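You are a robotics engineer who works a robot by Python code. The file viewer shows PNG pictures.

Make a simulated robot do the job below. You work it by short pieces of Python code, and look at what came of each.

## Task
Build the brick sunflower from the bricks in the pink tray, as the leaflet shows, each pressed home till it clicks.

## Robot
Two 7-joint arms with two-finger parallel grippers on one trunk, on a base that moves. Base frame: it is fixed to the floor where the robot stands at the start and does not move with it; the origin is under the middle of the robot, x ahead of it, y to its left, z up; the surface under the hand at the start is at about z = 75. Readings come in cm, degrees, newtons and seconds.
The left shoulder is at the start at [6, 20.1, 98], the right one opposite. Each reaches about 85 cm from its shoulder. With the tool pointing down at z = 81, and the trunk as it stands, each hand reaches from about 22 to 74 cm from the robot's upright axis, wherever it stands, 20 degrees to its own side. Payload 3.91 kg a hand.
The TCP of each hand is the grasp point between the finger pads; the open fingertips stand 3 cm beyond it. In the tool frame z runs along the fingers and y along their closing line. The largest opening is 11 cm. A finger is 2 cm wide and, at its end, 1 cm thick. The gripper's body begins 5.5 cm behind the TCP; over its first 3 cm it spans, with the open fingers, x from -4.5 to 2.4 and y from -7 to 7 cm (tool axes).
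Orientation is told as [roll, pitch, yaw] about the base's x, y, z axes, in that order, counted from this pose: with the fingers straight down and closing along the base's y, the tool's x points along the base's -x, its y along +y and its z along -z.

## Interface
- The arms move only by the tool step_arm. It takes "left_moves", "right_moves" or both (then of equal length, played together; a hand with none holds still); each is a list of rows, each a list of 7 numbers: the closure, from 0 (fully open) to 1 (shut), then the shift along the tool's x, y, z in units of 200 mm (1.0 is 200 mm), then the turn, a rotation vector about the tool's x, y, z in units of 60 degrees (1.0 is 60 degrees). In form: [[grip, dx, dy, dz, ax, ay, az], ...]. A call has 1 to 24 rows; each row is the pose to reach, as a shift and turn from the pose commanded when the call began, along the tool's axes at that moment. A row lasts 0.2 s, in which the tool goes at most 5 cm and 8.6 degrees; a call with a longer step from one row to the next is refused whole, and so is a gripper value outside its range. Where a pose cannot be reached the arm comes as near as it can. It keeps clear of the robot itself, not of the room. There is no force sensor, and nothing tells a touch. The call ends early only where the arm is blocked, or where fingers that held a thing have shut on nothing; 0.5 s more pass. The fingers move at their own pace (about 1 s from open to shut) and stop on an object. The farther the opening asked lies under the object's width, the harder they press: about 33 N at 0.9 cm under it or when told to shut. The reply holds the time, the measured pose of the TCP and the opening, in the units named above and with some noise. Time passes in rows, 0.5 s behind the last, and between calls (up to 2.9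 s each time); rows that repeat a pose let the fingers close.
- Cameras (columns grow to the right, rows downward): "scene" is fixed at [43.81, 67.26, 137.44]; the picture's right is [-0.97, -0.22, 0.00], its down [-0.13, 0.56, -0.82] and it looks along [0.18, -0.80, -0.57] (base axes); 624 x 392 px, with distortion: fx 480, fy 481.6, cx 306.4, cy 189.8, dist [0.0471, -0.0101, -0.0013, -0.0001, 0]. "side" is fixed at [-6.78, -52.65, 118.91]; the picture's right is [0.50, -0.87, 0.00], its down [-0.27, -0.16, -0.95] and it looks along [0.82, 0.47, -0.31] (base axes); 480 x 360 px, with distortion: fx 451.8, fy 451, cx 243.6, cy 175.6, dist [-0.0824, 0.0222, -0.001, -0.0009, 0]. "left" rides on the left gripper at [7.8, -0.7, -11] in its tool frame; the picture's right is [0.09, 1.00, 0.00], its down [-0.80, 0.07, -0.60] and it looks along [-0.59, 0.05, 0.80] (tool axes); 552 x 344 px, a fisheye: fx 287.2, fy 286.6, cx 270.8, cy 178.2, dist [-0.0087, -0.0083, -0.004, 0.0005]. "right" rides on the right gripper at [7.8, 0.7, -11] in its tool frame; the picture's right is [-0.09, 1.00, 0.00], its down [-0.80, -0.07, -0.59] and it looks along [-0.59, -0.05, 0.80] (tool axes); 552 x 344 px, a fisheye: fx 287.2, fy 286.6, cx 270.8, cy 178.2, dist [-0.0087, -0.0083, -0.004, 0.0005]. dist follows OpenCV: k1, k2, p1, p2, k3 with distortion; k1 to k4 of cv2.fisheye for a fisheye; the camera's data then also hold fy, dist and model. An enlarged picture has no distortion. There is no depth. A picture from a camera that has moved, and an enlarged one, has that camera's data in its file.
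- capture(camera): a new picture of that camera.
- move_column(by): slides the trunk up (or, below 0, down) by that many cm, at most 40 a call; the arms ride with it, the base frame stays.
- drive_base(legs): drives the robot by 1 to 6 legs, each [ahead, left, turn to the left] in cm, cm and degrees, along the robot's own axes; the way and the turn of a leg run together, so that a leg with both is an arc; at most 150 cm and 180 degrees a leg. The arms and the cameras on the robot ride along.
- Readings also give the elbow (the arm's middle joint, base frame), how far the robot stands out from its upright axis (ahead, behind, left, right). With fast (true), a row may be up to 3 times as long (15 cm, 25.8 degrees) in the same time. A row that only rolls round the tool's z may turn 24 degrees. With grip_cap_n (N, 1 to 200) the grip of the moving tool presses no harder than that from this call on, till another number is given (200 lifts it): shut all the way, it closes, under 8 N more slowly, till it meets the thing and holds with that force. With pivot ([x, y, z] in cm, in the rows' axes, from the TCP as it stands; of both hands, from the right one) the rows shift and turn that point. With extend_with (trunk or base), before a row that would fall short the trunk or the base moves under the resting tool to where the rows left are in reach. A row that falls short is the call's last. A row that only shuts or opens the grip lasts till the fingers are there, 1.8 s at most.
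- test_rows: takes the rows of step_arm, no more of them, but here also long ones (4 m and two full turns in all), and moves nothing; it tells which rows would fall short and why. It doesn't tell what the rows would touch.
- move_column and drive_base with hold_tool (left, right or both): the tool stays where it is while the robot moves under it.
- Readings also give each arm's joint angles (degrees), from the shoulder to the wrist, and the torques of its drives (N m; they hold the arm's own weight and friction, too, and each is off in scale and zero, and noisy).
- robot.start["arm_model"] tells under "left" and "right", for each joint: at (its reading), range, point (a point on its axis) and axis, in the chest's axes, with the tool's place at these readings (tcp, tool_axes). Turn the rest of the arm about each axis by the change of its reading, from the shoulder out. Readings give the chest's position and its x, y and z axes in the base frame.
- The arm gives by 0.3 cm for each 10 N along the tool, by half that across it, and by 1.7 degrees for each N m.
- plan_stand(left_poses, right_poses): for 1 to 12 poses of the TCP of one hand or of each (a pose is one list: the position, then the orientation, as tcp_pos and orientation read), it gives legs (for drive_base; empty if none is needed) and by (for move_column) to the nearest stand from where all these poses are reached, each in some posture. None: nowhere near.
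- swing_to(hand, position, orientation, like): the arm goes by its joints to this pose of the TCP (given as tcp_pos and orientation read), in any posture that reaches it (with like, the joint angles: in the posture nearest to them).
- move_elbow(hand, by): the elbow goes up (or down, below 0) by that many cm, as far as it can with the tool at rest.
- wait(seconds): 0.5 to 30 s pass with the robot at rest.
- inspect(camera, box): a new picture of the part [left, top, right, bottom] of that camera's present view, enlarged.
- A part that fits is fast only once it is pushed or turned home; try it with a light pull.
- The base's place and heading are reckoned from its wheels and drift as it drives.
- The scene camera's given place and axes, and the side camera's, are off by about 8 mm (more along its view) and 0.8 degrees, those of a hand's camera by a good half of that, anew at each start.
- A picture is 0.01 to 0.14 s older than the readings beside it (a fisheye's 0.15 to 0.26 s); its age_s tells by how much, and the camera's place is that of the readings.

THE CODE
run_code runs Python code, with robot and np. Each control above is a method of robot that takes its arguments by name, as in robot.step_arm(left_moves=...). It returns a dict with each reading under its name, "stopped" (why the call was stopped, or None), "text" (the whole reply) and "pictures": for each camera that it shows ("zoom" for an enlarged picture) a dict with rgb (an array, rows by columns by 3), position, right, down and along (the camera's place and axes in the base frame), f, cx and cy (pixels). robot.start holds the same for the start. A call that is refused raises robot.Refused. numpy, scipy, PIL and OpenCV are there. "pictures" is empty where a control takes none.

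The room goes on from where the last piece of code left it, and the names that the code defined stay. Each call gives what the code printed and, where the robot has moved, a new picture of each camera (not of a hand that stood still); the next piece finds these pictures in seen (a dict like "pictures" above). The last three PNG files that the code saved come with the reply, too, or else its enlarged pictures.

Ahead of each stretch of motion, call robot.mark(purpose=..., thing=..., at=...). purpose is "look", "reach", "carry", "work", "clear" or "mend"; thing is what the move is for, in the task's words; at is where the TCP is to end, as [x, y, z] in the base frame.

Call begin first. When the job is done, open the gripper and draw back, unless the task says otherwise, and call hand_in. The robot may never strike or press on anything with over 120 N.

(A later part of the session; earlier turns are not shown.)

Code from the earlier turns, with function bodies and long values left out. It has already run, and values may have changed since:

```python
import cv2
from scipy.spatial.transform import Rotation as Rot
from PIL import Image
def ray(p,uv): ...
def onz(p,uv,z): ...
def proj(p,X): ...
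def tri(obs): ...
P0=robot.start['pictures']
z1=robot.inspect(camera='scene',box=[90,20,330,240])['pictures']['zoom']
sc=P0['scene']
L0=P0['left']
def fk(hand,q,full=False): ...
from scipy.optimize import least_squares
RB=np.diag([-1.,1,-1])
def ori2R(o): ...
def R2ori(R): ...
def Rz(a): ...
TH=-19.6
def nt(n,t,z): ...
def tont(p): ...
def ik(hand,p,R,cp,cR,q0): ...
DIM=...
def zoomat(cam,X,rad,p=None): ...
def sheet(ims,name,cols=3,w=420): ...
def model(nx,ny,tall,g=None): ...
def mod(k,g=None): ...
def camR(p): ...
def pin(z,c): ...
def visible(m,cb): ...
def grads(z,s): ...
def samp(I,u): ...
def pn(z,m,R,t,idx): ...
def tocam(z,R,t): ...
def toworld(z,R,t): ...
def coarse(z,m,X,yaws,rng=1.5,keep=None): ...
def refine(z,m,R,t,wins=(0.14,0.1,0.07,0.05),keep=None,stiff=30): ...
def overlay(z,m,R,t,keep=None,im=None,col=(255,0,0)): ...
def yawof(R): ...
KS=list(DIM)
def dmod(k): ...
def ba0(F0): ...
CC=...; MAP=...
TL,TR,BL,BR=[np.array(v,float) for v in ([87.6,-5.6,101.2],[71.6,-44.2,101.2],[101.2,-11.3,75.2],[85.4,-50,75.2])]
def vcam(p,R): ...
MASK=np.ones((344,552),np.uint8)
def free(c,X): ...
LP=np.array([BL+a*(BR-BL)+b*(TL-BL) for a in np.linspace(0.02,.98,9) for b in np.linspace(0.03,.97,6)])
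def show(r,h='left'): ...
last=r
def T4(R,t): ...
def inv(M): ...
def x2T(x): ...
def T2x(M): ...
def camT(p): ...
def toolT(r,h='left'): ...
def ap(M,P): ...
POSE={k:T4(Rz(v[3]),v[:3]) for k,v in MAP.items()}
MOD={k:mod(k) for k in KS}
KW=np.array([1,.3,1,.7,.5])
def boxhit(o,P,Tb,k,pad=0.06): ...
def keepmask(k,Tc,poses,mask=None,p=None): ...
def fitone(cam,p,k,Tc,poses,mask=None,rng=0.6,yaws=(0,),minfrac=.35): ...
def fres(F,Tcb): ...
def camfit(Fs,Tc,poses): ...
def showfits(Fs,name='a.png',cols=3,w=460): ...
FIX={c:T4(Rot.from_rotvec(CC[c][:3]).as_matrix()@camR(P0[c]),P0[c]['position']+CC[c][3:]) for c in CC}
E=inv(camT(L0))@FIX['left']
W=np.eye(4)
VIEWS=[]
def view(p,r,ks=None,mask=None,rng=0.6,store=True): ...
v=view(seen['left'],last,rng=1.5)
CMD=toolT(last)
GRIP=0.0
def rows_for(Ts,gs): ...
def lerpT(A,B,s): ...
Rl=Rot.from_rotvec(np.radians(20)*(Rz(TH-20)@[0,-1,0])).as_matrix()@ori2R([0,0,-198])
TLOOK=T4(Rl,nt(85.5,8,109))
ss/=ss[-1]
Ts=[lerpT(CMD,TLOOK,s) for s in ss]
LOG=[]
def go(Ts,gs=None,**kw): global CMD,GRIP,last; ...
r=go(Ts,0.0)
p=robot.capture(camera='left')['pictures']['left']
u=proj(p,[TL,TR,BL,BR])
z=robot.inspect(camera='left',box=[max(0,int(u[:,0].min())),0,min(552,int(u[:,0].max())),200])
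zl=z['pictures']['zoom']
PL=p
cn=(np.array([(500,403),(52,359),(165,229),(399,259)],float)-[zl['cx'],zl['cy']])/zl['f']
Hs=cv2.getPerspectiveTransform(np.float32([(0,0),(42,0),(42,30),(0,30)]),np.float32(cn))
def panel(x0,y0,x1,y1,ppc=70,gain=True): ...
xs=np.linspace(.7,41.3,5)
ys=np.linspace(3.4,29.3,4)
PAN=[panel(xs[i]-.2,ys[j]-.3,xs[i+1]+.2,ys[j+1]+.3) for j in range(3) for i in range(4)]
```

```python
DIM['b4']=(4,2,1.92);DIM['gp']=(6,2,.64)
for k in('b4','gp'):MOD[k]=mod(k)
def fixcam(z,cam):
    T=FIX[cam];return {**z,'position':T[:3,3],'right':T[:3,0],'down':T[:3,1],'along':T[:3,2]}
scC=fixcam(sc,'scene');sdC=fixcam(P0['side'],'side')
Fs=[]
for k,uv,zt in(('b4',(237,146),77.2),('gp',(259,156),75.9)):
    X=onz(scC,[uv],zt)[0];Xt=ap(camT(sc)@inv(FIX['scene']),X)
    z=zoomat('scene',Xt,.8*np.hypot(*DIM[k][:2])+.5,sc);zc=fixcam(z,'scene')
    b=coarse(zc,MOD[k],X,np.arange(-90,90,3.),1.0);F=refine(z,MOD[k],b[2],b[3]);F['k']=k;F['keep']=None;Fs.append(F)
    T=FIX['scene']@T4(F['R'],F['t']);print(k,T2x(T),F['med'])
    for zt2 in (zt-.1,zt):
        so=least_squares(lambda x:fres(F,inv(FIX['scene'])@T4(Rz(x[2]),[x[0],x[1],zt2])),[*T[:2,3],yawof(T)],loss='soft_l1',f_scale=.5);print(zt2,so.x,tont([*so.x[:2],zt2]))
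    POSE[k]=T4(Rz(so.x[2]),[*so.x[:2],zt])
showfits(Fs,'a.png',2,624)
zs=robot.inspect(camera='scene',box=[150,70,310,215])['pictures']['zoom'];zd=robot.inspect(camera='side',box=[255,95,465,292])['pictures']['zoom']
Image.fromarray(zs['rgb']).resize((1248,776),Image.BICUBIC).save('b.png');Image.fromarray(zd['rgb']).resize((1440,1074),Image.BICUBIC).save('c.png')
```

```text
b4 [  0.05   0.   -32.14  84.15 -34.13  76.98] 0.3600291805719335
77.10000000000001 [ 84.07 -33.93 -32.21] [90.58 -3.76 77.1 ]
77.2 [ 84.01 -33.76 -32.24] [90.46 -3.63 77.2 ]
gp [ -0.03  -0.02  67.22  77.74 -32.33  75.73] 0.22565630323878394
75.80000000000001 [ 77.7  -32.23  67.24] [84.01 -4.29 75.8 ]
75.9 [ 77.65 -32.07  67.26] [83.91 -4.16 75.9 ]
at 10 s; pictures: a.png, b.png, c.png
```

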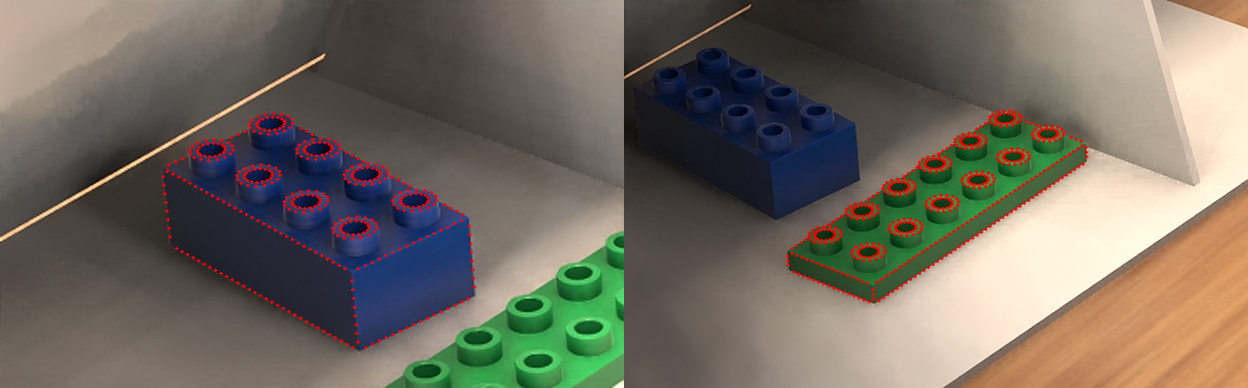

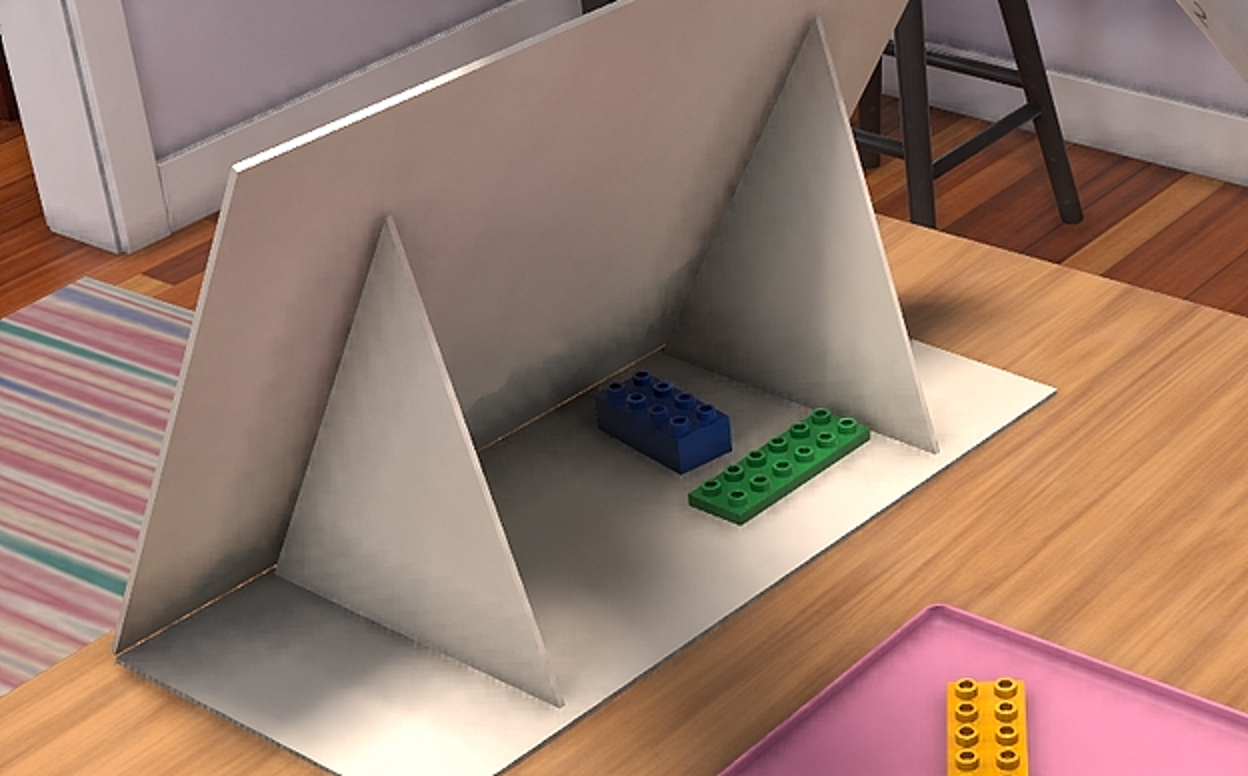

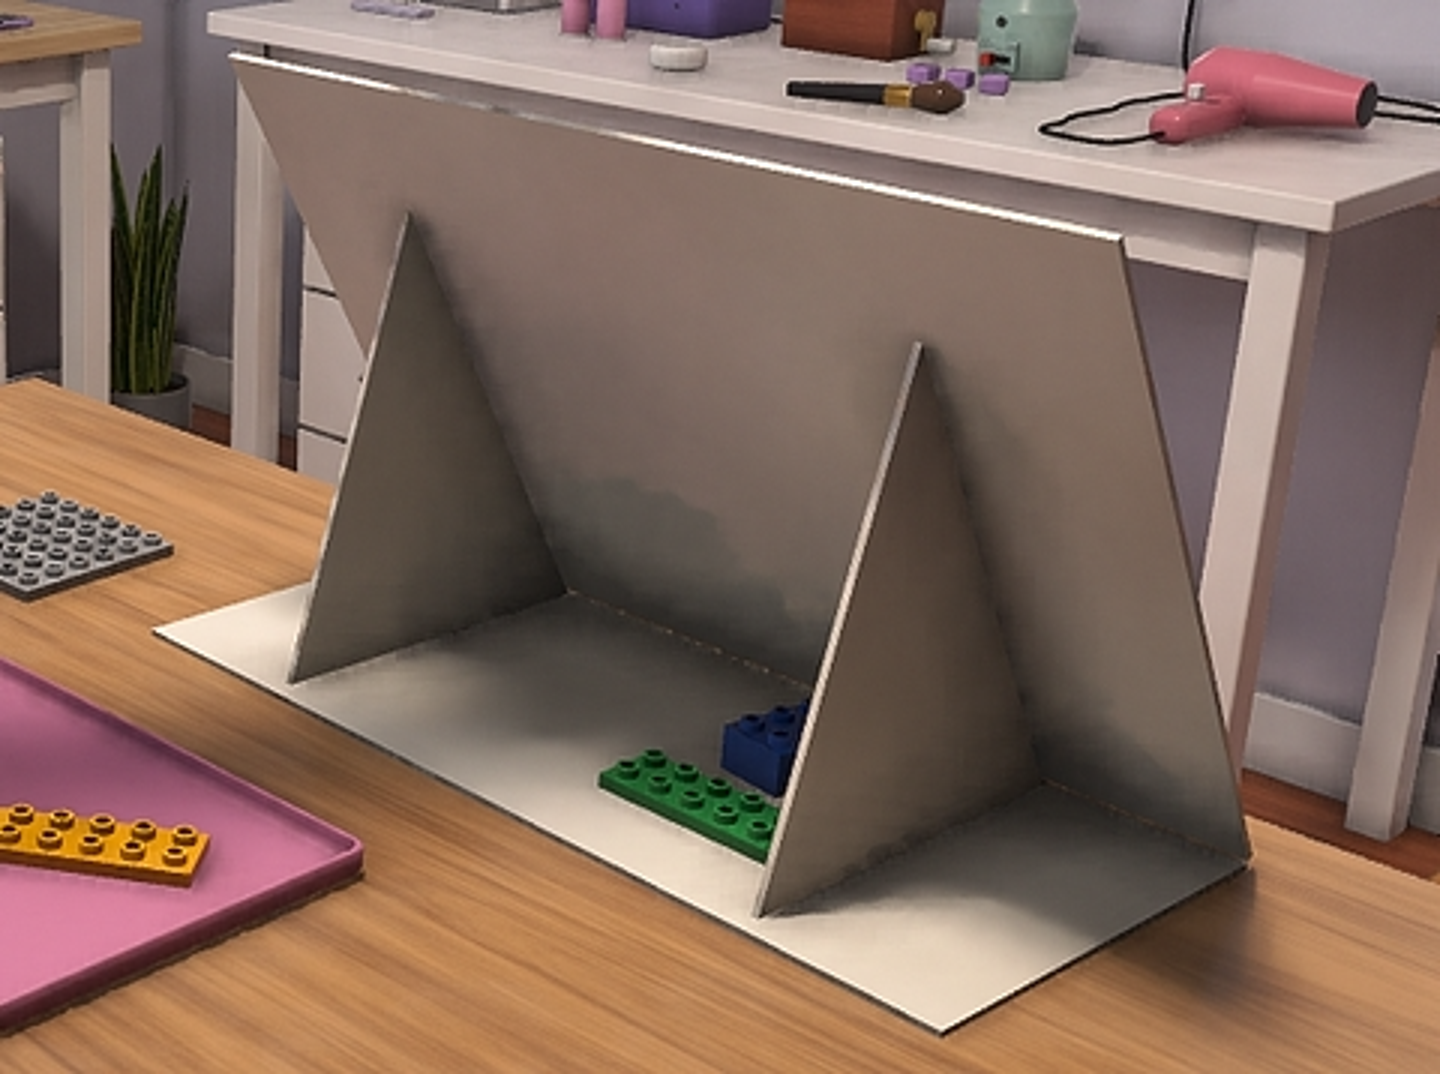

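```python
a=fixcam(zs,'scene');b=fixcam(zd,'side');ST={}
for nm,u1,u2 in [('TL',(237,171),(230,56)),('apexL',(390,217),(407,213)),('apexR',(818,19),(919,344)),('footL',(562,707),(292,684)),('footR',(937,454),(758,916)),('nearR',(1056,390),(944,1031))]:
    X,e=tri([(a,np.array(u1)/2-.25),(b,np.array(u2)/3-.33)]);ST[nm]=X;print(nm,X,tont(X),e)
X,e=tri([(fixcam(z1,'scene'),(464,37.5)),(b,np.array((1118,240))/3-.33)]);ST['TR']=X;print('TR',X,tont(X),e)
zb=75.1
ST['inR']=onz(a,[(665/2,349/2)],zb)[0];ST['inL']=onz(b,[(568/3,592/3)],zb)[0];ST['farL']=onz(a,[(116/2,657/2)],zb)[0];ST['farR']=onz(b,[(1248/3,864/3)],zb)[0];ST['nearL']=onz(b,[(153/3,629/3)],zb)[0]
for k in('inR','inL','farL','farR','nearL'):print(k,ST[k],tont(ST[k]))
d=ST['TL']-ST['TR'];SA=np.degrees(np.arctan2(d[1],d[0]))-90;print(SA)
# joint fit of the strays from scene and side
for k,F in zip(('b4','gp'),Fs):
    m=MOD[k];T=T4(POSE[k][:3,:3],(FIX['scene']@T4(F['R'],F['t']))[:3,3]);POSE[k]=T
    z=zoomat('side',ap(camT(P0['side'])@inv(FIX['side']),T[:3,3]),6,P0['side']);Tc=inv(FIX['side'])@T
    u=pin(z,ap(Tc,m['P']));e=pin(z,ap(inv(FIX['side']),[ST['footR'],ST['apexR']]));xe=e[0,0]+(u[:,1]-e[0,1])*(e[1,0]-e[0,0])/(e[1,1]-e[0,1]);kp=u[:,0]<xe-12
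    bb=coarse(fixcam(z,'side'),m,T[:3,3],[yawof(T)],.5,kp);F2=refine(z,m,bb[2],bb[3],keep=kp);F2['k']=k
    so=least_squares(lambda x:np.r_[fres(F,inv(FIX['scene'])@T4(Rz(x[3]),x[:3])),fres(F2,inv(FIX['side'])@T4(Rz(x[3]),x[:3]))],[*T[:3,3],yawof(T)],loss='soft_l1',f_scale=.5)
    POSE[k]=T4(Rz(so.x[3]),so.x[:3]);print(k,so.x,np.median(abs(so.fun)))
TS=T4(Rz(SA),[*ST['footR'][:2],0])  # stand frame: origin at the right rib's foot
for k in ST:print(k,ap(inv(TS),ST[k]))
for k in POSE:print(k,T2x(inv(TS)@POSE[k])[2:])
print('tray',ap(inv(TS),onz(scC,[(144,301),(289,183),(417,230)],76.2)))
print('shoulder',ap(inv(TS),np.array(last['chest position'])+np.array(last['chest axes']).T@[5.83,20.14,0]))
c=cv2.perspectiveTransform(np.float32([[(0.5+135/70.5,ys[2]-.3+230/69.5)]]),Hs)[0,0];cn[3]=c
Hs=cv2.getPerspectiveTransform(np.float32([(0,0),(42,0),(42,30),(0,30)]),np.float32(cn))
im=np.vstack([np.hstack([panel(10.5*i,10*j,10.5*i+10.5,10*j+10,36,False) for i in range(4)]) for j in range(3)])
Image.fromarray((255*(im/255)**.65).astype(np.uint8)).save('leaf.png')
```

```text
TL [ 87.12  -5.83 101.31] [ 84.03  23.74 101.31] [0.01, 0.01]
apexL [ 86.42 -14.7   95.52] [86.35 15.14 95.52] [0.05, 0.05]
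apexR [ 76.41 -37.78  95.48] [84.66 -9.96 95.48] [0.07, 0.07]
footL [ 81.07 -12.38  75.21] [80.53 15.53 75.21] [0.03, 0.03]
footR [ 71.01 -35.44  75.23] [78.78 -9.56 75.23] [0.08, 0.08]
nearR [ 66.75 -42.72  75.17] [ 77.21 -17.85  75.17] [0.04, 0.04]
TR [ 70.47 -44.28 101.28] [ 81.24 -18.08 101.28] [0.0, 0.0]
inR [ 87.15 -42.91  75.1 ] [ 96.49 -11.19  75.1 ]
inL [ 97.51 -19.32  75.1 ] [98.35 14.51 75.1 ]
farL [100.92 -11.97  75.1 ] [99.09 22.58 75.1 ]
farR [ 84.24 -50.31  75.1 ] [ 96.23 -19.14  75.1 ]
nearL [83.67 -4.15 75.1 ] [80.22 24.16 75.1 ]
-23.41342218588585
b4 [ 84.1  -33.98  77.07 -32.15] 0.21780550626272668
gp [ 77.71 -32.23  75.8   67.19] 0.13919047954475025
TL [  3.02  33.57 101.31]
apexL [ 5.91 25.15 95.52]
apexR [ 5.89 -0.   95.48]
footL [ 0.07 25.16 75.21]
footR [ 0.   -0.   75.23]
nearR [-1.01 -8.38 75.17]
TR [  3.02  -8.33 101.28]
inR [17.78 -0.44 75.1 ]
inL [17.92 25.32 75.1 ]
farL [18.12 33.42 75.1 ]
farR [18.05 -8.4  75.1 ]
nearL [-0.81 33.74 75.1 ]
g1 [ 13.86 -13.29  41.23  77.19]
g2 [-64.51 -34.47  38.62  77.19]
g3 [-11.37 -38.57  23.25  77.19]
b1 [ 43.2  -20.14  41.36  77.19]
b2 [ 29.78 -32.6   29.77  77.19]
b3 [ 99.28 -29.54  17.46  77.19]
y1 [ -0.52 -19.11  29.33  75.92]
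y2 [-52.49 -16.68  18.33  75.92]
o [-13.29 -29.86  45.91  75.92]
br [-19.13 -34.91  18.5   75.92]
base [ 3.91  1.02 45.29 75.53]
b4 [-8.74 11.44  6.54 77.07]
gp [90.61  4.88  5.6  75.8 ]
tray [[-10.83  53.84  76.2 ]
 [ -9.03  11.4   76.2 ]
 [-40.28  10.04  76.2 ]]
shoulder [-55.82  36.22 107.93]
at 10 s; pictures: leaf.png
```

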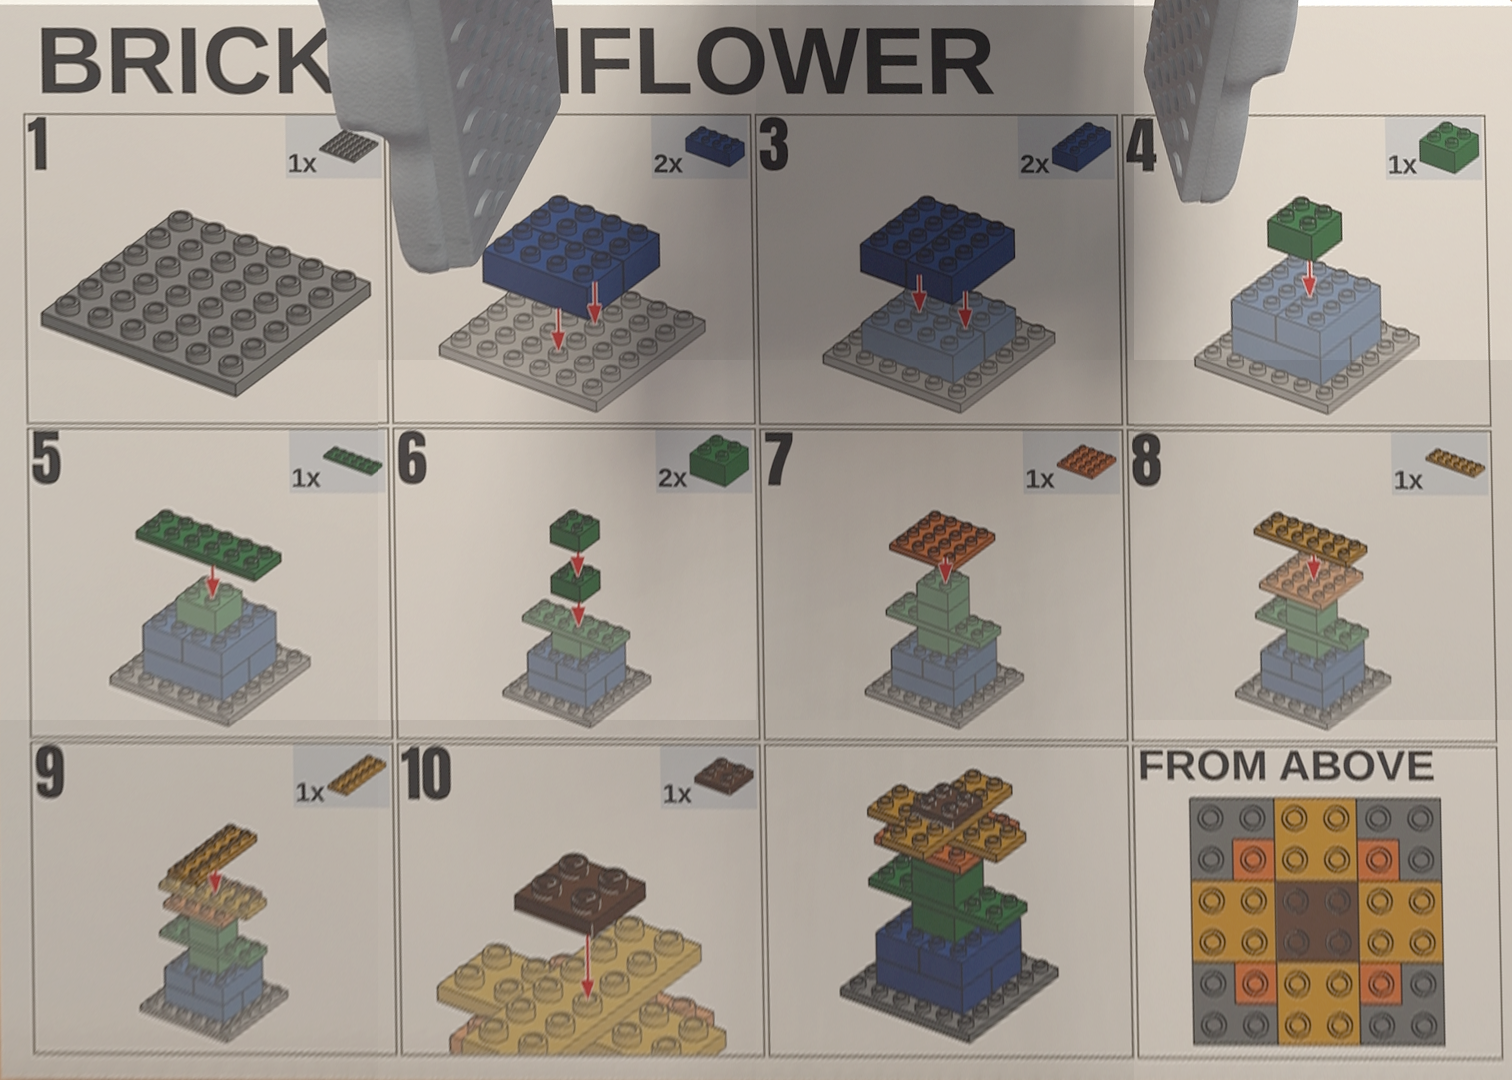

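```python
def Tdown(p,yaw,tilt=0): return T4(Rz(yaw)@Rot.from_euler('y',-tilt,degrees=True).as_matrix()@RB,p)
def shift(T,d): M=T.copy();M[:3,3]+=d;return M
def path(wps,blend=4.0,vmax=4.6,wmax=8.2,v0=.5,v1=.35,start=None):
    """smooth rows through waypoints, corners rounded by 'blend' cm"""
    P=[CMD if start is None else start]+list(wps);D=[P[0]]
    L=[np.linalg.norm(b[:3,3]-a[:3,3])+1e-6 for a,b in zip(P,P[1:])]
    bl=[blend]*len(P) if np.isscalar(blend) else [0]+list(blend)
    for i in range(1,len(P)):
        if i<len(P)-1:
            A=lerpT(P[i],P[i-1],min(.5,bl[i]/L[i-1]));B=lerpT(P[i],P[i+1],min(.5,bl[i]/L[i]))
            S=D[-1];D+=[lerpT(S,A,s) for s in np.linspace(0,1,12)[1:]]
            D+=[lerpT(lerpT(A,P[i],s),lerpT(P[i],B,s),s) for s in np.linspace(0,1,16)[1:]]
        else:
            S=D[-1];D+=[lerpT(S,P[i],s) for s in np.linspace(0,1,12)[1:]]
    c=np.r_[0,np.cumsum([max(np.linalg.norm(b[:3,3]-a[:3,3])/vmax,np.linalg.norm(T2x(inv(a)@b)[:3])/wmax)+1e-9 for a,b in zip(D,D[1:])])]
    n=1
    while True:
        w=np.minimum(1,np.minimum(v0*(1+np.arange(n)),v1*(n-np.arange(n))))
        if w.sum()>=c[-1]: break
        n+=1
    out=[]
    for s in np.cumsum(w)/w.sum()*c[-1]:
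        j=min(np.searchsorted(c,s),len(c)-1);out.append(lerpT(D[j-1],D[j],min(1,(s-c[j-1])/(c[j]-c[j-1]))))
    out[-1]=P[-1].copy();return out
def gv(gap): return 1-gap/11.0
def boxpts(lo,hi,st=.5):
    ax=[np.linspace(l,h,max(2,int(np.ceil((h-l)/st))+1)) for l,h in zip(lo,hi)];g=np.stack(np.meshgrid(*ax,indexing='ij'),-1).reshape(-1,3)
    return g[(np.isclose(g,lo)|np.isclose(g,hi)).any(1)]
def cylpts(r,z0,z1): return np.array([[r*np.cos(a),r*np.sin(a),z] for a in np.arange(40)*np.pi/20 for z in np.arange(z0,z1+.01,.5)])
def hand(gap):
    g=gap/2
    return dict(fl=np.r_[boxpts([-1,g,1],[1,g+1,3],.25),boxpts([-1,g,-5.5],[1,g+1.6,1])],fr=np.r_[boxpts([-1,-g-1,1],[1,-g,3],.25),boxpts([-1,-g-1.6,-5.5],[1,-g,1])],body=boxpts([-4.5,-7,-11],[2.4,7,-5.5]),cam=boxpts([6,-2.7,-14.5],[11,1.3,-9.5]),wrist=np.r_[cylpts(4.5,-16,-11),cylpts(6.5,-26,-16)])
def sdist(Pm):
    """distance of map points from board and ribs"""
    q=ap(inv(TS),Pm);uz=q[:,[0,2]]
    def seg(a,b):
        a=np.array(a);d=np.array(b)-a;s=np.clip((uz-a)@d/(d@d),0,1);return np.linalg.norm(uz-a-s[:,None]*d,axis=1),np.cross(d,uz-a)
    db=np.hypot(seg((18.1,75.2),(3.1,101.3))[0],np.maximum(0,abs(q[:,1]-12.6)-21))-.15
    e=[seg((0,75.2),(18,75.2)),seg((18,75.2),(5.9,95.6)),seg((5.9,95.6),(0,75.2))]
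    dt=np.where((e[0][1]>0)&(e[1][1]>0)&(e[2][1]>0),0,np.min([x[0] for x in e],0))
    return np.stack([db,np.hypot(dt,q[:,1])-.15,np.hypot(dt,q[:,1]-25.2)-.15],1)
import warnings;warnings.filterwarnings('ignore')
def clear(Ts,gap):
    Hd=hand(gap);return {k:round(float(min(sdist(ap(W@T,P)).min() for T in Ts)),1) for k,P in Hd.items()}
W=T4(Rz(-.4),[0,0,0]);Wv=VIEWS[0]['Tc']@inv(VIEWS[0]['told']@E);x=np.array([65,0,77.]);W[:2,3]=(ap(Wv,x)-ap(W,x))[:2];print(T2x(W))
Th=inv(W)@Tdown(POSE['b1'][:3,3]+[0,0,6],yawof(POSE['b1'])-90)
mid=lerpT(CMD,Th,.55);mid[:3,3]=ap(TS,[-14,27,105])
Ts=path([mid,shift(Th,[0,0,4]),Th],blend=8);print(len(Ts),clear(Ts,11))
gs=[gv(8.6)]*len(Ts)
t=robot.test_rows(left_moves=rows_for(Ts,gs))['text'];print(t)
if t.startswith('every') and min(clear(Ts,11).values())>2.5:
    robot.mark(purpose='reach',thing='blue 2x4 brick',at=(Th[:3,3]-[0,0,4.2]).round(1).tolist())
    go(Ts,gs)
```

```text
[ 0.    0.   -0.4   0.13 -0.16  0.  ]
18 {'fl': 4.2, 'fr': 3.3, 'body': 11.3, 'cam': 16.6, 'wrist': 17.1}
every row is in reach
14.6 None [68.81, 11.29, 82.95] [-0.4, 0.1, -69.7] 8.61 [40.5, 28.8, -12.4, 113.0, -16.1, 24.1, -41.8] [-2.34, -11.91, 1.8, -3.22, 0.06, 0.11, 0.16]
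  err [ 0.06  0.13 -0.24] [-0.04  0.41  0.11] []
at 15 s; pictures: scene, left, side
```

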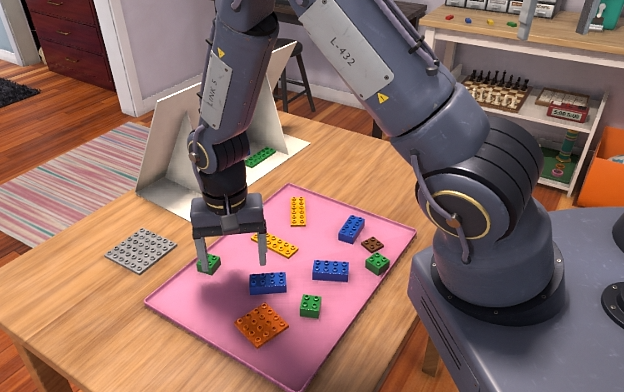

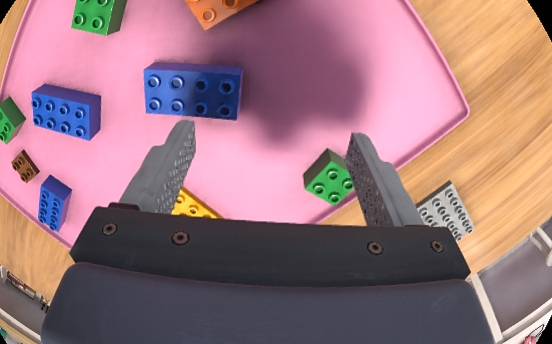

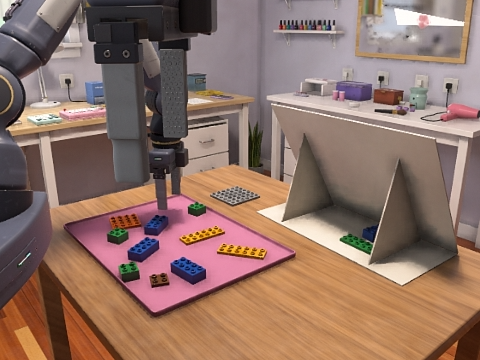

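```python
def fmask(gap,pad=3):
    M=np.ones((344,552),np.uint8)
    cv2.fillPoly(M,[np.array([(38,344),(50,290),(64,245),(80,198),(145,203),(150,209),(270,220),(385,222),(458,222),(472,265),(490,344)],np.int32)],0)
    Tc=XC;c={**{k:L0[k] for k in('f','fy','cx','cy','dist','model')},'position':Tc[:3,3],'right':Tc[:3,0],'down':Tc[:3,1],'along':Tc[:3,2]}
    for s in(-1,1):
        for y1,z0,z1 in((1.05,0,3.05),(1.6,-5,1.1)):
            P=np.array([[x,s*(gap/2+y),z] for x in(-1.05,1.05) for y in(-.03,y1) for z in(z0,z1)])
            h=cv2.convexHull(proj(c,P).round().astype(np.int32));cv2.fillPoly(M,[h],0);cv2.polylines(M,[h],True,0,pad)
    return M
XN=T4(camR(dict(right=[.0872,.9962,0],down=[-.8014,.0701,-.594],along=[-.5917,.0518,.8045])),[7.8,-.68,-11]);XC=XN@E
def planar(Fs_T,T0,freez=False):
    f=lambda x:np.concatenate([fres(F,inv(Tc)@T4(Rz(x[2]),[x[0],x[1],x[3] if freez else T0[2,3]])) for F,Tc in Fs_T])
    so=least_squares(f,[*T0[:2,3],yawof(T0),T0[2,3]]);so=least_squares(f,so.x,loss='soft_l1',f_scale=.5);x=so.x
    return T4(Rz(x[2]),[x[0],x[1],x[3] if freez else T0[2,3]]),float(np.median(abs(so.fun)))
old=POSE['b1'].copy();POSE['b1'][:3,3]=onz(scC,[(268,279)],77.3)[0];POSE['b1'][2,3]=old[2,3]
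F=fitone('scene',seen['scene'],'b1',FIX['scene'],POSE,rng=1,yaws=np.arange(-30,31,3));POSE['b1'],e=planar([(F,FIX['scene'])],POSE['b1']);print(T2x(old),T2x(POSE['b1']),e)
def survey(ks,cam='scene',p=None):
    p=p or P0[cam]
    for k in ks:
        F=fitone(cam,p,k,FIX[cam],POSE,rng=.5)
        if F is None: print(k,'hidden');continue
        T,e=planar([(F,FIX[cam])],POSE[k]);print(k,T[:2,3]-POSE[k][:2,3],round(yawof(T@inv(POSE[k])),2),round(e,2),end=' | ')
    print()
survey([k for k in POSE if k not in('b4',)])
v=view(seen['left'],last,ks=['b1','b2','g1','g2','o','b3','base'],mask=fmask(8.6),rng=1);showfits(v['Fs'])
print(T2x(inv(v['cmd'])@v['told']@inv(XN)),T2x(inv(v['cmd'])@v['tool']))
ims=[]
for cam in('scene','side'):
    z=zoomat(cam,ap(camT(P0[cam])@inv(FIX[cam])@W@CMD,[0,0,2.5]),4.2,P0[cam]);globals()['zf_'+cam]=z;ims.append(cv2.resize(z['rgb'],None,fx=2,fy=2,interpolation=cv2.INTER_CUBIC))
Image.fromarray(ims[0]).save('b.png');Image.fromarray(ims[1]).save('c.png')
```

```text
[ 0.    0.   19.79 68.96 10.53 77.19] [ 0.    0.   17.12 63.17 10.16 77.19] 0.11936590967273611
g1 [-0.01  0.01] -0.07 0.13 | g2 [-0.  0.] 0.08 0.15 | g3 [-0.    0.01] 0.08 0.09 | b1 [-0.01 -0.  ] 0.01 0.1 | b2 [ 0.   -0.01] 0.01 0.1 | b3 [0.   0.01] 0.08 0.12 | y1 [ 0.01 -0.01] 0.04 0.12 | y2 [-0.01  0.01] -0.01 0.13 | o [0. 0.] 0.01 0.13 | br [0.   0.01] -0.06 0.13 | base [0. 0.] 0.0 0.13 | gp [0. 0.] 0.02 0.12 | 
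view {'b1': 0.2, 'b2': 0.13, 'g1': 0.15, 'g2': 0.16, 'b3': 0.13} shift [ 0.21 -0.04  0.   -0.1   0.09 -0.21]
[ 0.24  0.01 -0.09  0.18  0.09  0.19] [ 0.4   0.1  -0.11  0.1   0.1   0.24]
at 15 s; pictures: a.png, b.png, c.png
```

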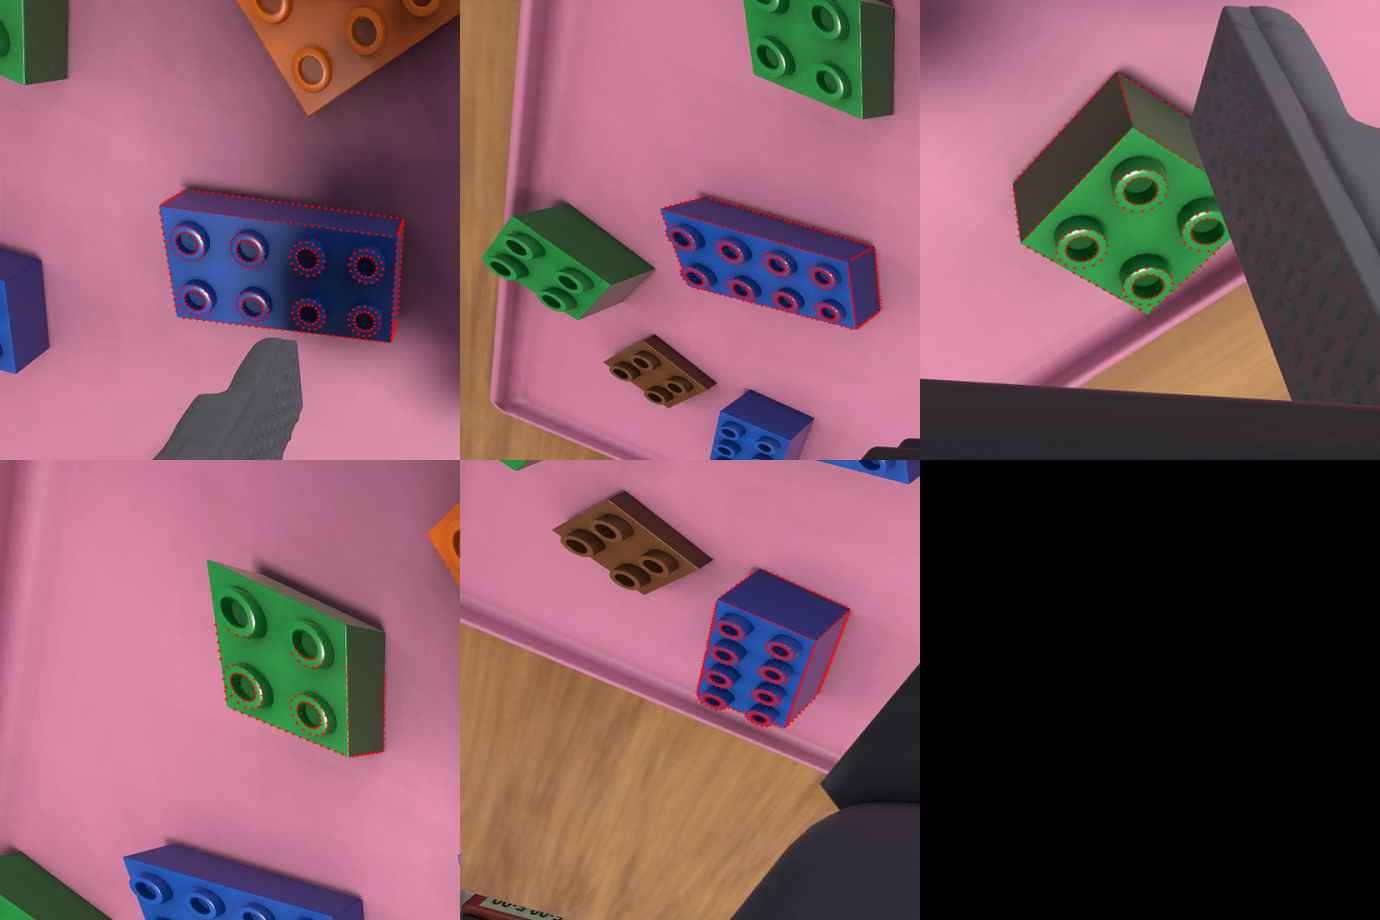

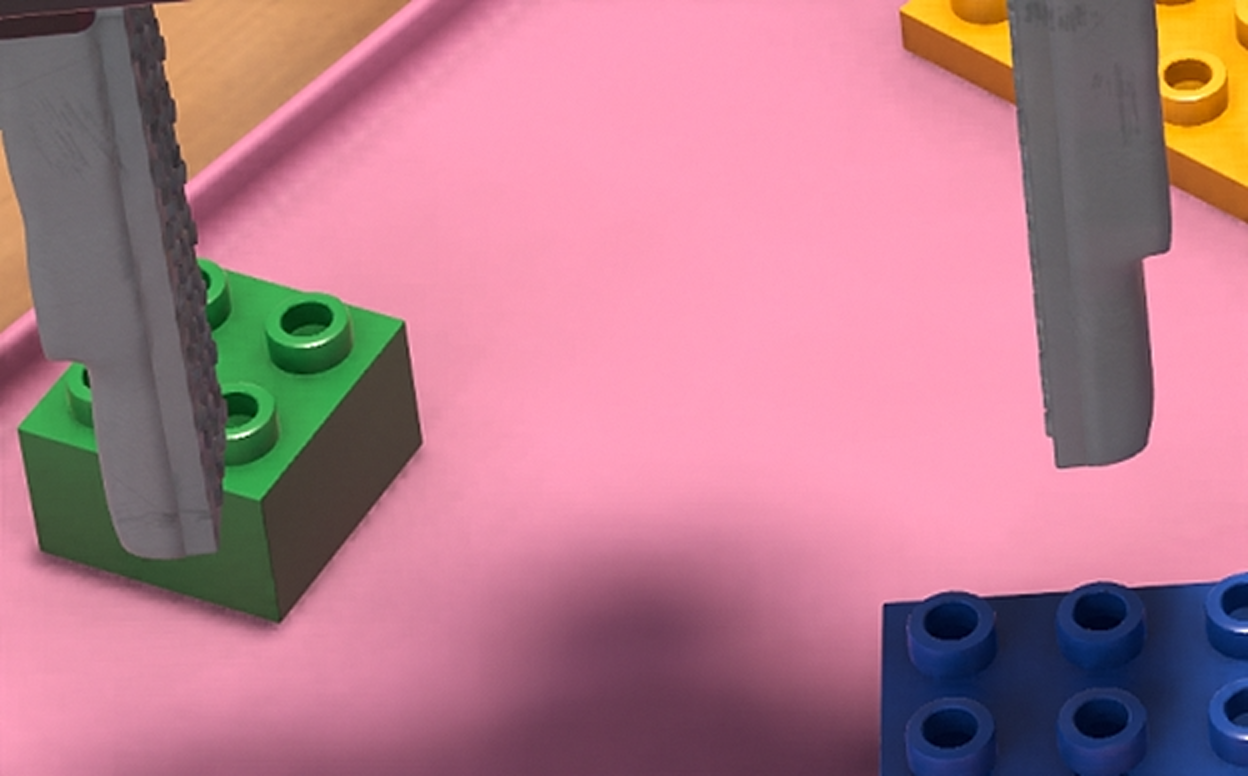

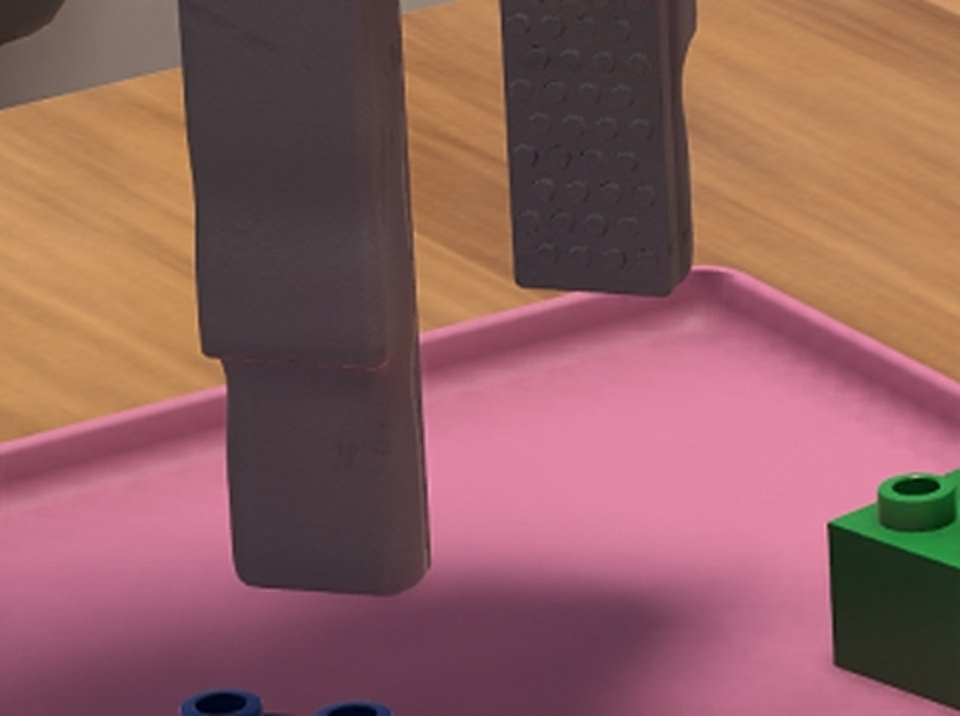

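```python
p=seen['left'];ims=[];ZT={}
for s in(-1,1):
    z=zoomat('left',ap(camT(p)@inv(XC),[0,s*4.5,0.5]),2.8,p);ZT[s]=z;ims.append(cv2.resize((255*(z['rgb']/255)**.7).astype(np.uint8),None,fx=1.5,fy=1.5,interpolation=cv2.INTER_CUBIC))
Image.fromarray(np.hstack(ims)).save('a.png')
a=fixcam(zf_scene,'scene');b=fixcam(zf_side,'side')
def camas(z,Tc): return {**z,'position':Tc[:3,3],'right':Tc[:3,0],'down':Tc[:3,1],'along':Tc[:3,2]}
Fk={F['k']:F for F in v['Fs']};Tt=v['Tc']@inv(XC)
X,e=tri([(a,np.array((215,552))/2-.25),(b,np.array((515,288))/2-.25),(camas(Fk['g1']['z'],v['Tc']),np.array((304,6.5))*1.2)]);print(X,e,ap(inv(Tt),X))
X,e=tri([(a,np.array((1056,467))/2-.25),(camas(Fk['b1']['z'],v['Tc']),np.array((296,340))*1.2)]);print(X,e,ap(inv(Tt),X))
print(Tt[:3,3],R2ori(Tt[:3,:3]),(W@CMD)[:3,3],R2ori((W@CMD)[:3,:3]),T2x(E))
ims=[]
for cam in('scene','side'):
    z=zoomat(cam,ap(camT(P0[cam])@inv(FIX[cam])@Tt,[0,0,-10]),15,P0[cam]);im=cv2.resize((255*(z['rgb']/255)**.7).astype(np.uint8),None,fx=2,fy=2,interpolation=cv2.INTER_CUBIC)
    for lo,hi in(([-4.5,-7,-11],[2.4,7,-5.5]),([6,-2.7,-14.5],[11,1.3,-9.5])):
        C=np.array([[x,y,zz] for x in(lo[0],hi[0]) for y in(lo[1],hi[1]) for zz in(lo[2],hi[2])]);u=(pin(z,ap(inv(FIX[cam])@Tt,C))*2).astype(int)
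        for i in range(8):
            for j in(1,2,4):
                if not i&j: cv2.line(im,tuple(u[i].tolist()),tuple(u[i|j].tolist()),(0,255,255),1)
    ims.append(im)
Image.fromarray(ims[0]).save('b.png');Image.fromarray(ims[1]).save('c.png')
```

```text
[72.61 13.04 80.02] [0.03, 0.03, 0.0] [0.85 4.33 3.16]
[64.3  10.15 80.23] [0.02, 0.02] [ 0.95 -4.47  2.99]
[68.85 10.77 83.19] [ -0.29   0.22 -70.15] [68.96 10.53 83.19] [  0.     0.   -70.21] [-0.34 -0.46  0.12 -0.1  -0.02  0.07]
at 15 s; pictures: a.png, b.png, c.png
```

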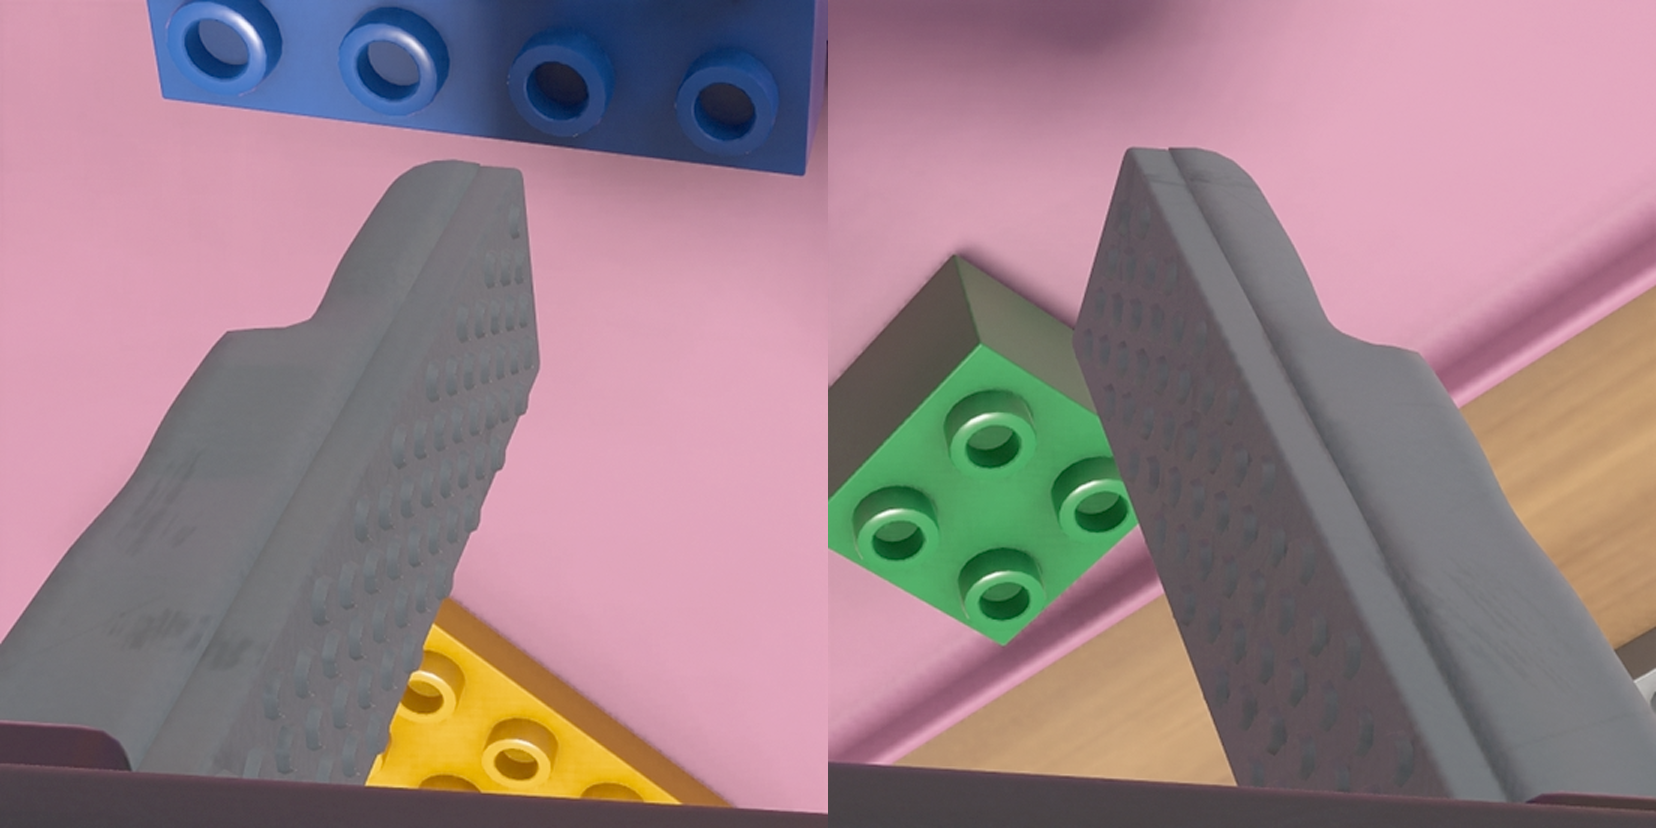

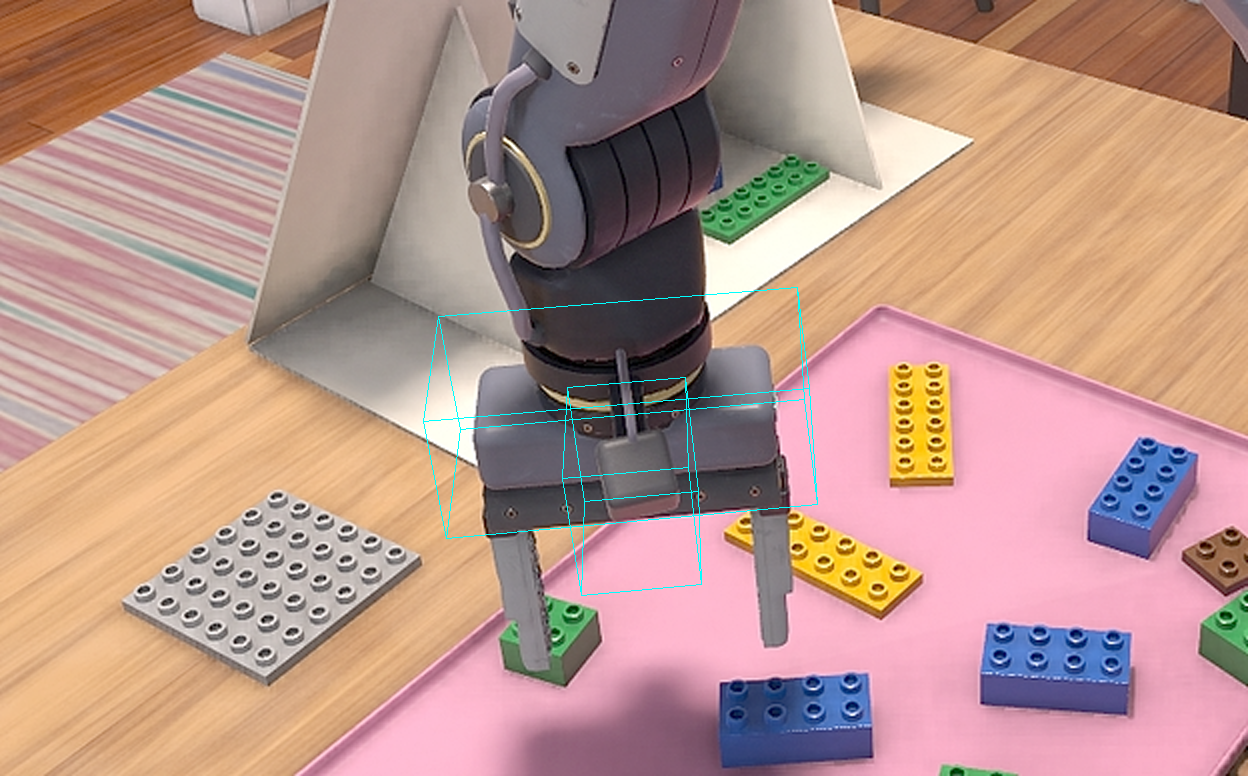

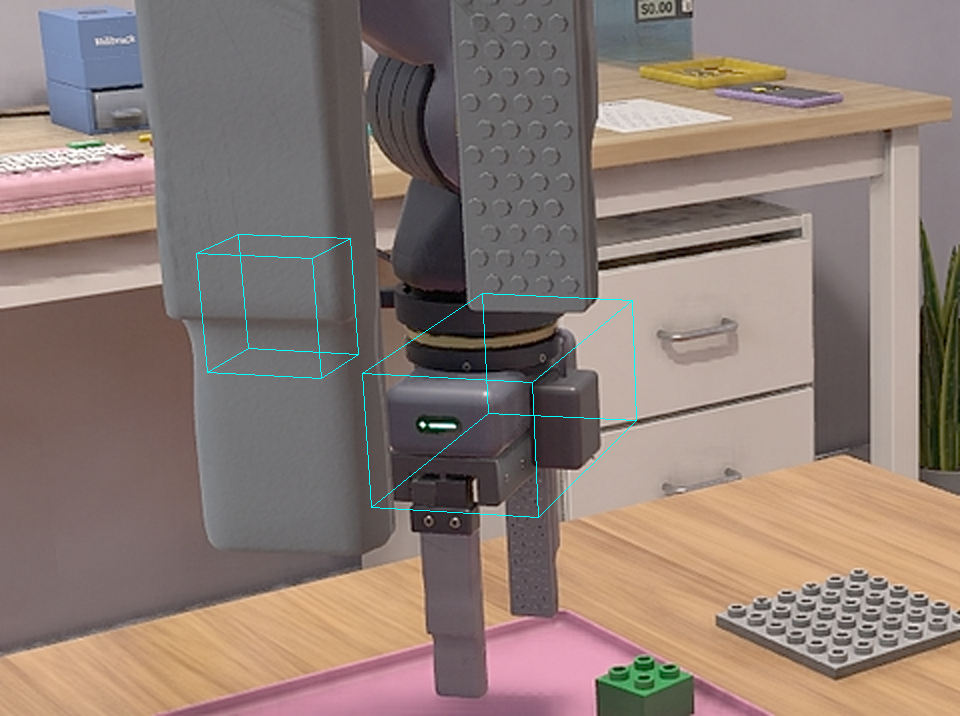

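```python
obs=[(zf_scene,FIX['scene'],(215,552),2,1,1),(zf_scene,FIX['scene'],(1056,467),2,1,-1),(zf_side,FIX['side'],(515,288),2,1,1),(zf_side,FIX['side'],(672,297),2,-1,1),
(ZT[-1],v['Tc'],(521,168),1.5,1,-1),(ZT[-1],v['Tc'],(540,368),1.5,-1,-1),(ZT[1],v['Tc'],(300,147),1.5,1,1),(ZT[1],v['Tc'],(244,340),1.5,-1,1)]
Tr=W@lerpT(v['told']@inv(XN),v['tool'],.5)
def f(x):
    T=Tr@x2T(x);r=[]
    for z,Tc,uv,s,sx,sy in obs:
        c=ap(inv(Tc)@T,[[sx*x[6],sy*x[7],3]]);r+=list((pin(z,c)[0]-((np.array(uv)+.5)/s-.5))*c[0,2]/z['f']/(.01 if s==1.5 else .03))
    return np.r_[r,x[:3]/.1]
so=least_squares(f,[0,0,0,0,0,0,.98,4.38]);print(so.x,so.fun)
Tt=Tr@x2T(so.x);XCn=inv(Tt)@v['Tc'];print('E',T2x(inv(XN)@XCn),'tool',Tt[:3,3],R2ori(Tt[:3,:3]),'read',Tr[:3,3],R2ori(Tr[:3,:3]))
XC=XCn;E=inv(XN)@XC
for vv in VIEWS:
    T=vv['Tc']@inv(XC);A=W@vv['told']@inv(XN);print(T[:3,3]-A[:3,3],np.degrees(Rot.from_matrix(T[:3,:3]@A[:3,:3].T).as_rotvec()))
T=FIX['left']@inv(XC);A=camT(L0)@inv(XN);print(T[:3,3]-A[:3,3],np.degrees(Rot.from_matrix(T[:3,:3]@A[:3,:3].T).as_rotvec()))
for k in POSE:
    if k!='b1':print(k,ap(inv(POSE['b1']),POSE[k][:3,3]),end='; ')
```

```text
[ 0.07  0.02  0.01  0.02 -0.21 -0.06  0.97  4.42] [ 0.89  1.12  2.13  1.01  0.15 -0.48 -1.21 -0.12  0.7   0.83 -0.04 -0.65 -0.16 -0.44  0.41  1.25  0.65  0.17  0.1 ]
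E [-0.21 -0.39  0.21 -0.01  0.03 -0.11] tool [68.8  10.64 83.04] [ -0.39   0.07 -70.12] read [69.   10.69 82.98] [ -0.32   0.06 -70.11]
[-0.04 -0.27 -0.14] [ 0.12  0.06 -0.03]
[-0.19 -0.09  0.04] [0.01 0.16 0.  ]
[ 0.1  -0.09 -0.15] [-0.1  -0.15  0.03]
g1 [10.77 -5.9   0.  ]; g2 [-7.03  5.88  0.  ]; g3 [-20.13  -3.14   0.  ]; b2 [-11.36  -2.07   0.  ]; b3 [-17.03 -13.42   0.  ]; y1 [ -1.39 -11.17  -1.28]; y2 [ -6.69 -21.11  -1.28]; o [ 1.22  8.42 -1.28]; br [-20.44  -9.14  -1.28]; base [ 24.28 -12.12  -1.66]; b4 [  7.01 -48.35  -0.12]; gp [  1.42 -44.79  -1.39];
at 15 s; pictures: none, as the robot has not moved
```

```python
def truetool(v): return v['Tc']@inv(XC)
def setW(v):
    """local map of commanded pose -> true pose, from a view"""
    global DP,DR
    T=truetool(v);C=W@v['cmd'];DP=T[:3,3]-C[:3,3];DR=T[:3,:3]@C[:3,:3].T;print('DP',DP,'DR',np.degrees(Rot.from_matrix(DR).as_rotvec()))
def cm(T,dp=None,dr=None):
    return inv(W)@T4((DR if dr is None else dr).T@T[:3,:3],T[:3,3]-(DP if dp is None else dp))
setW(v)
Tg=Tdown(POSE['b1'][:3,3]+[0,0,3-1.05],yawof(POSE['b1'])-90)
Ts=path([cm(shift(Tg,[0,0,3.3])),cm(Tg)],blend=1.5,vmax=2.5);print(len(Ts))
robot.mark(purpose='reach',thing='blue 2x4 brick',at=cm(Tg)[:3,3].round(1).tolist())
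r=go(Ts+[Ts[-1]],[GRIP]*len(Ts)+[1.0])
```

```text
DP [-0.16  0.11 -0.15] DR [-0.06  0.39  0.09]
5
17.2 None [63.0, 10.81, 79.27] [0.4, 0.1, -72.7] 6.25 [33.2, 34.4, -18.5, 122.8, -20.8, 9.6, -35.2] [-2.21, -11.2, 1.43, -1.52, 0.04, 0.17, 0.16]
  err [-0.12  0.17 -0.02] [ 0.15  0.04 -0.12] []
at 17 s; pictures: scene, left, side
```

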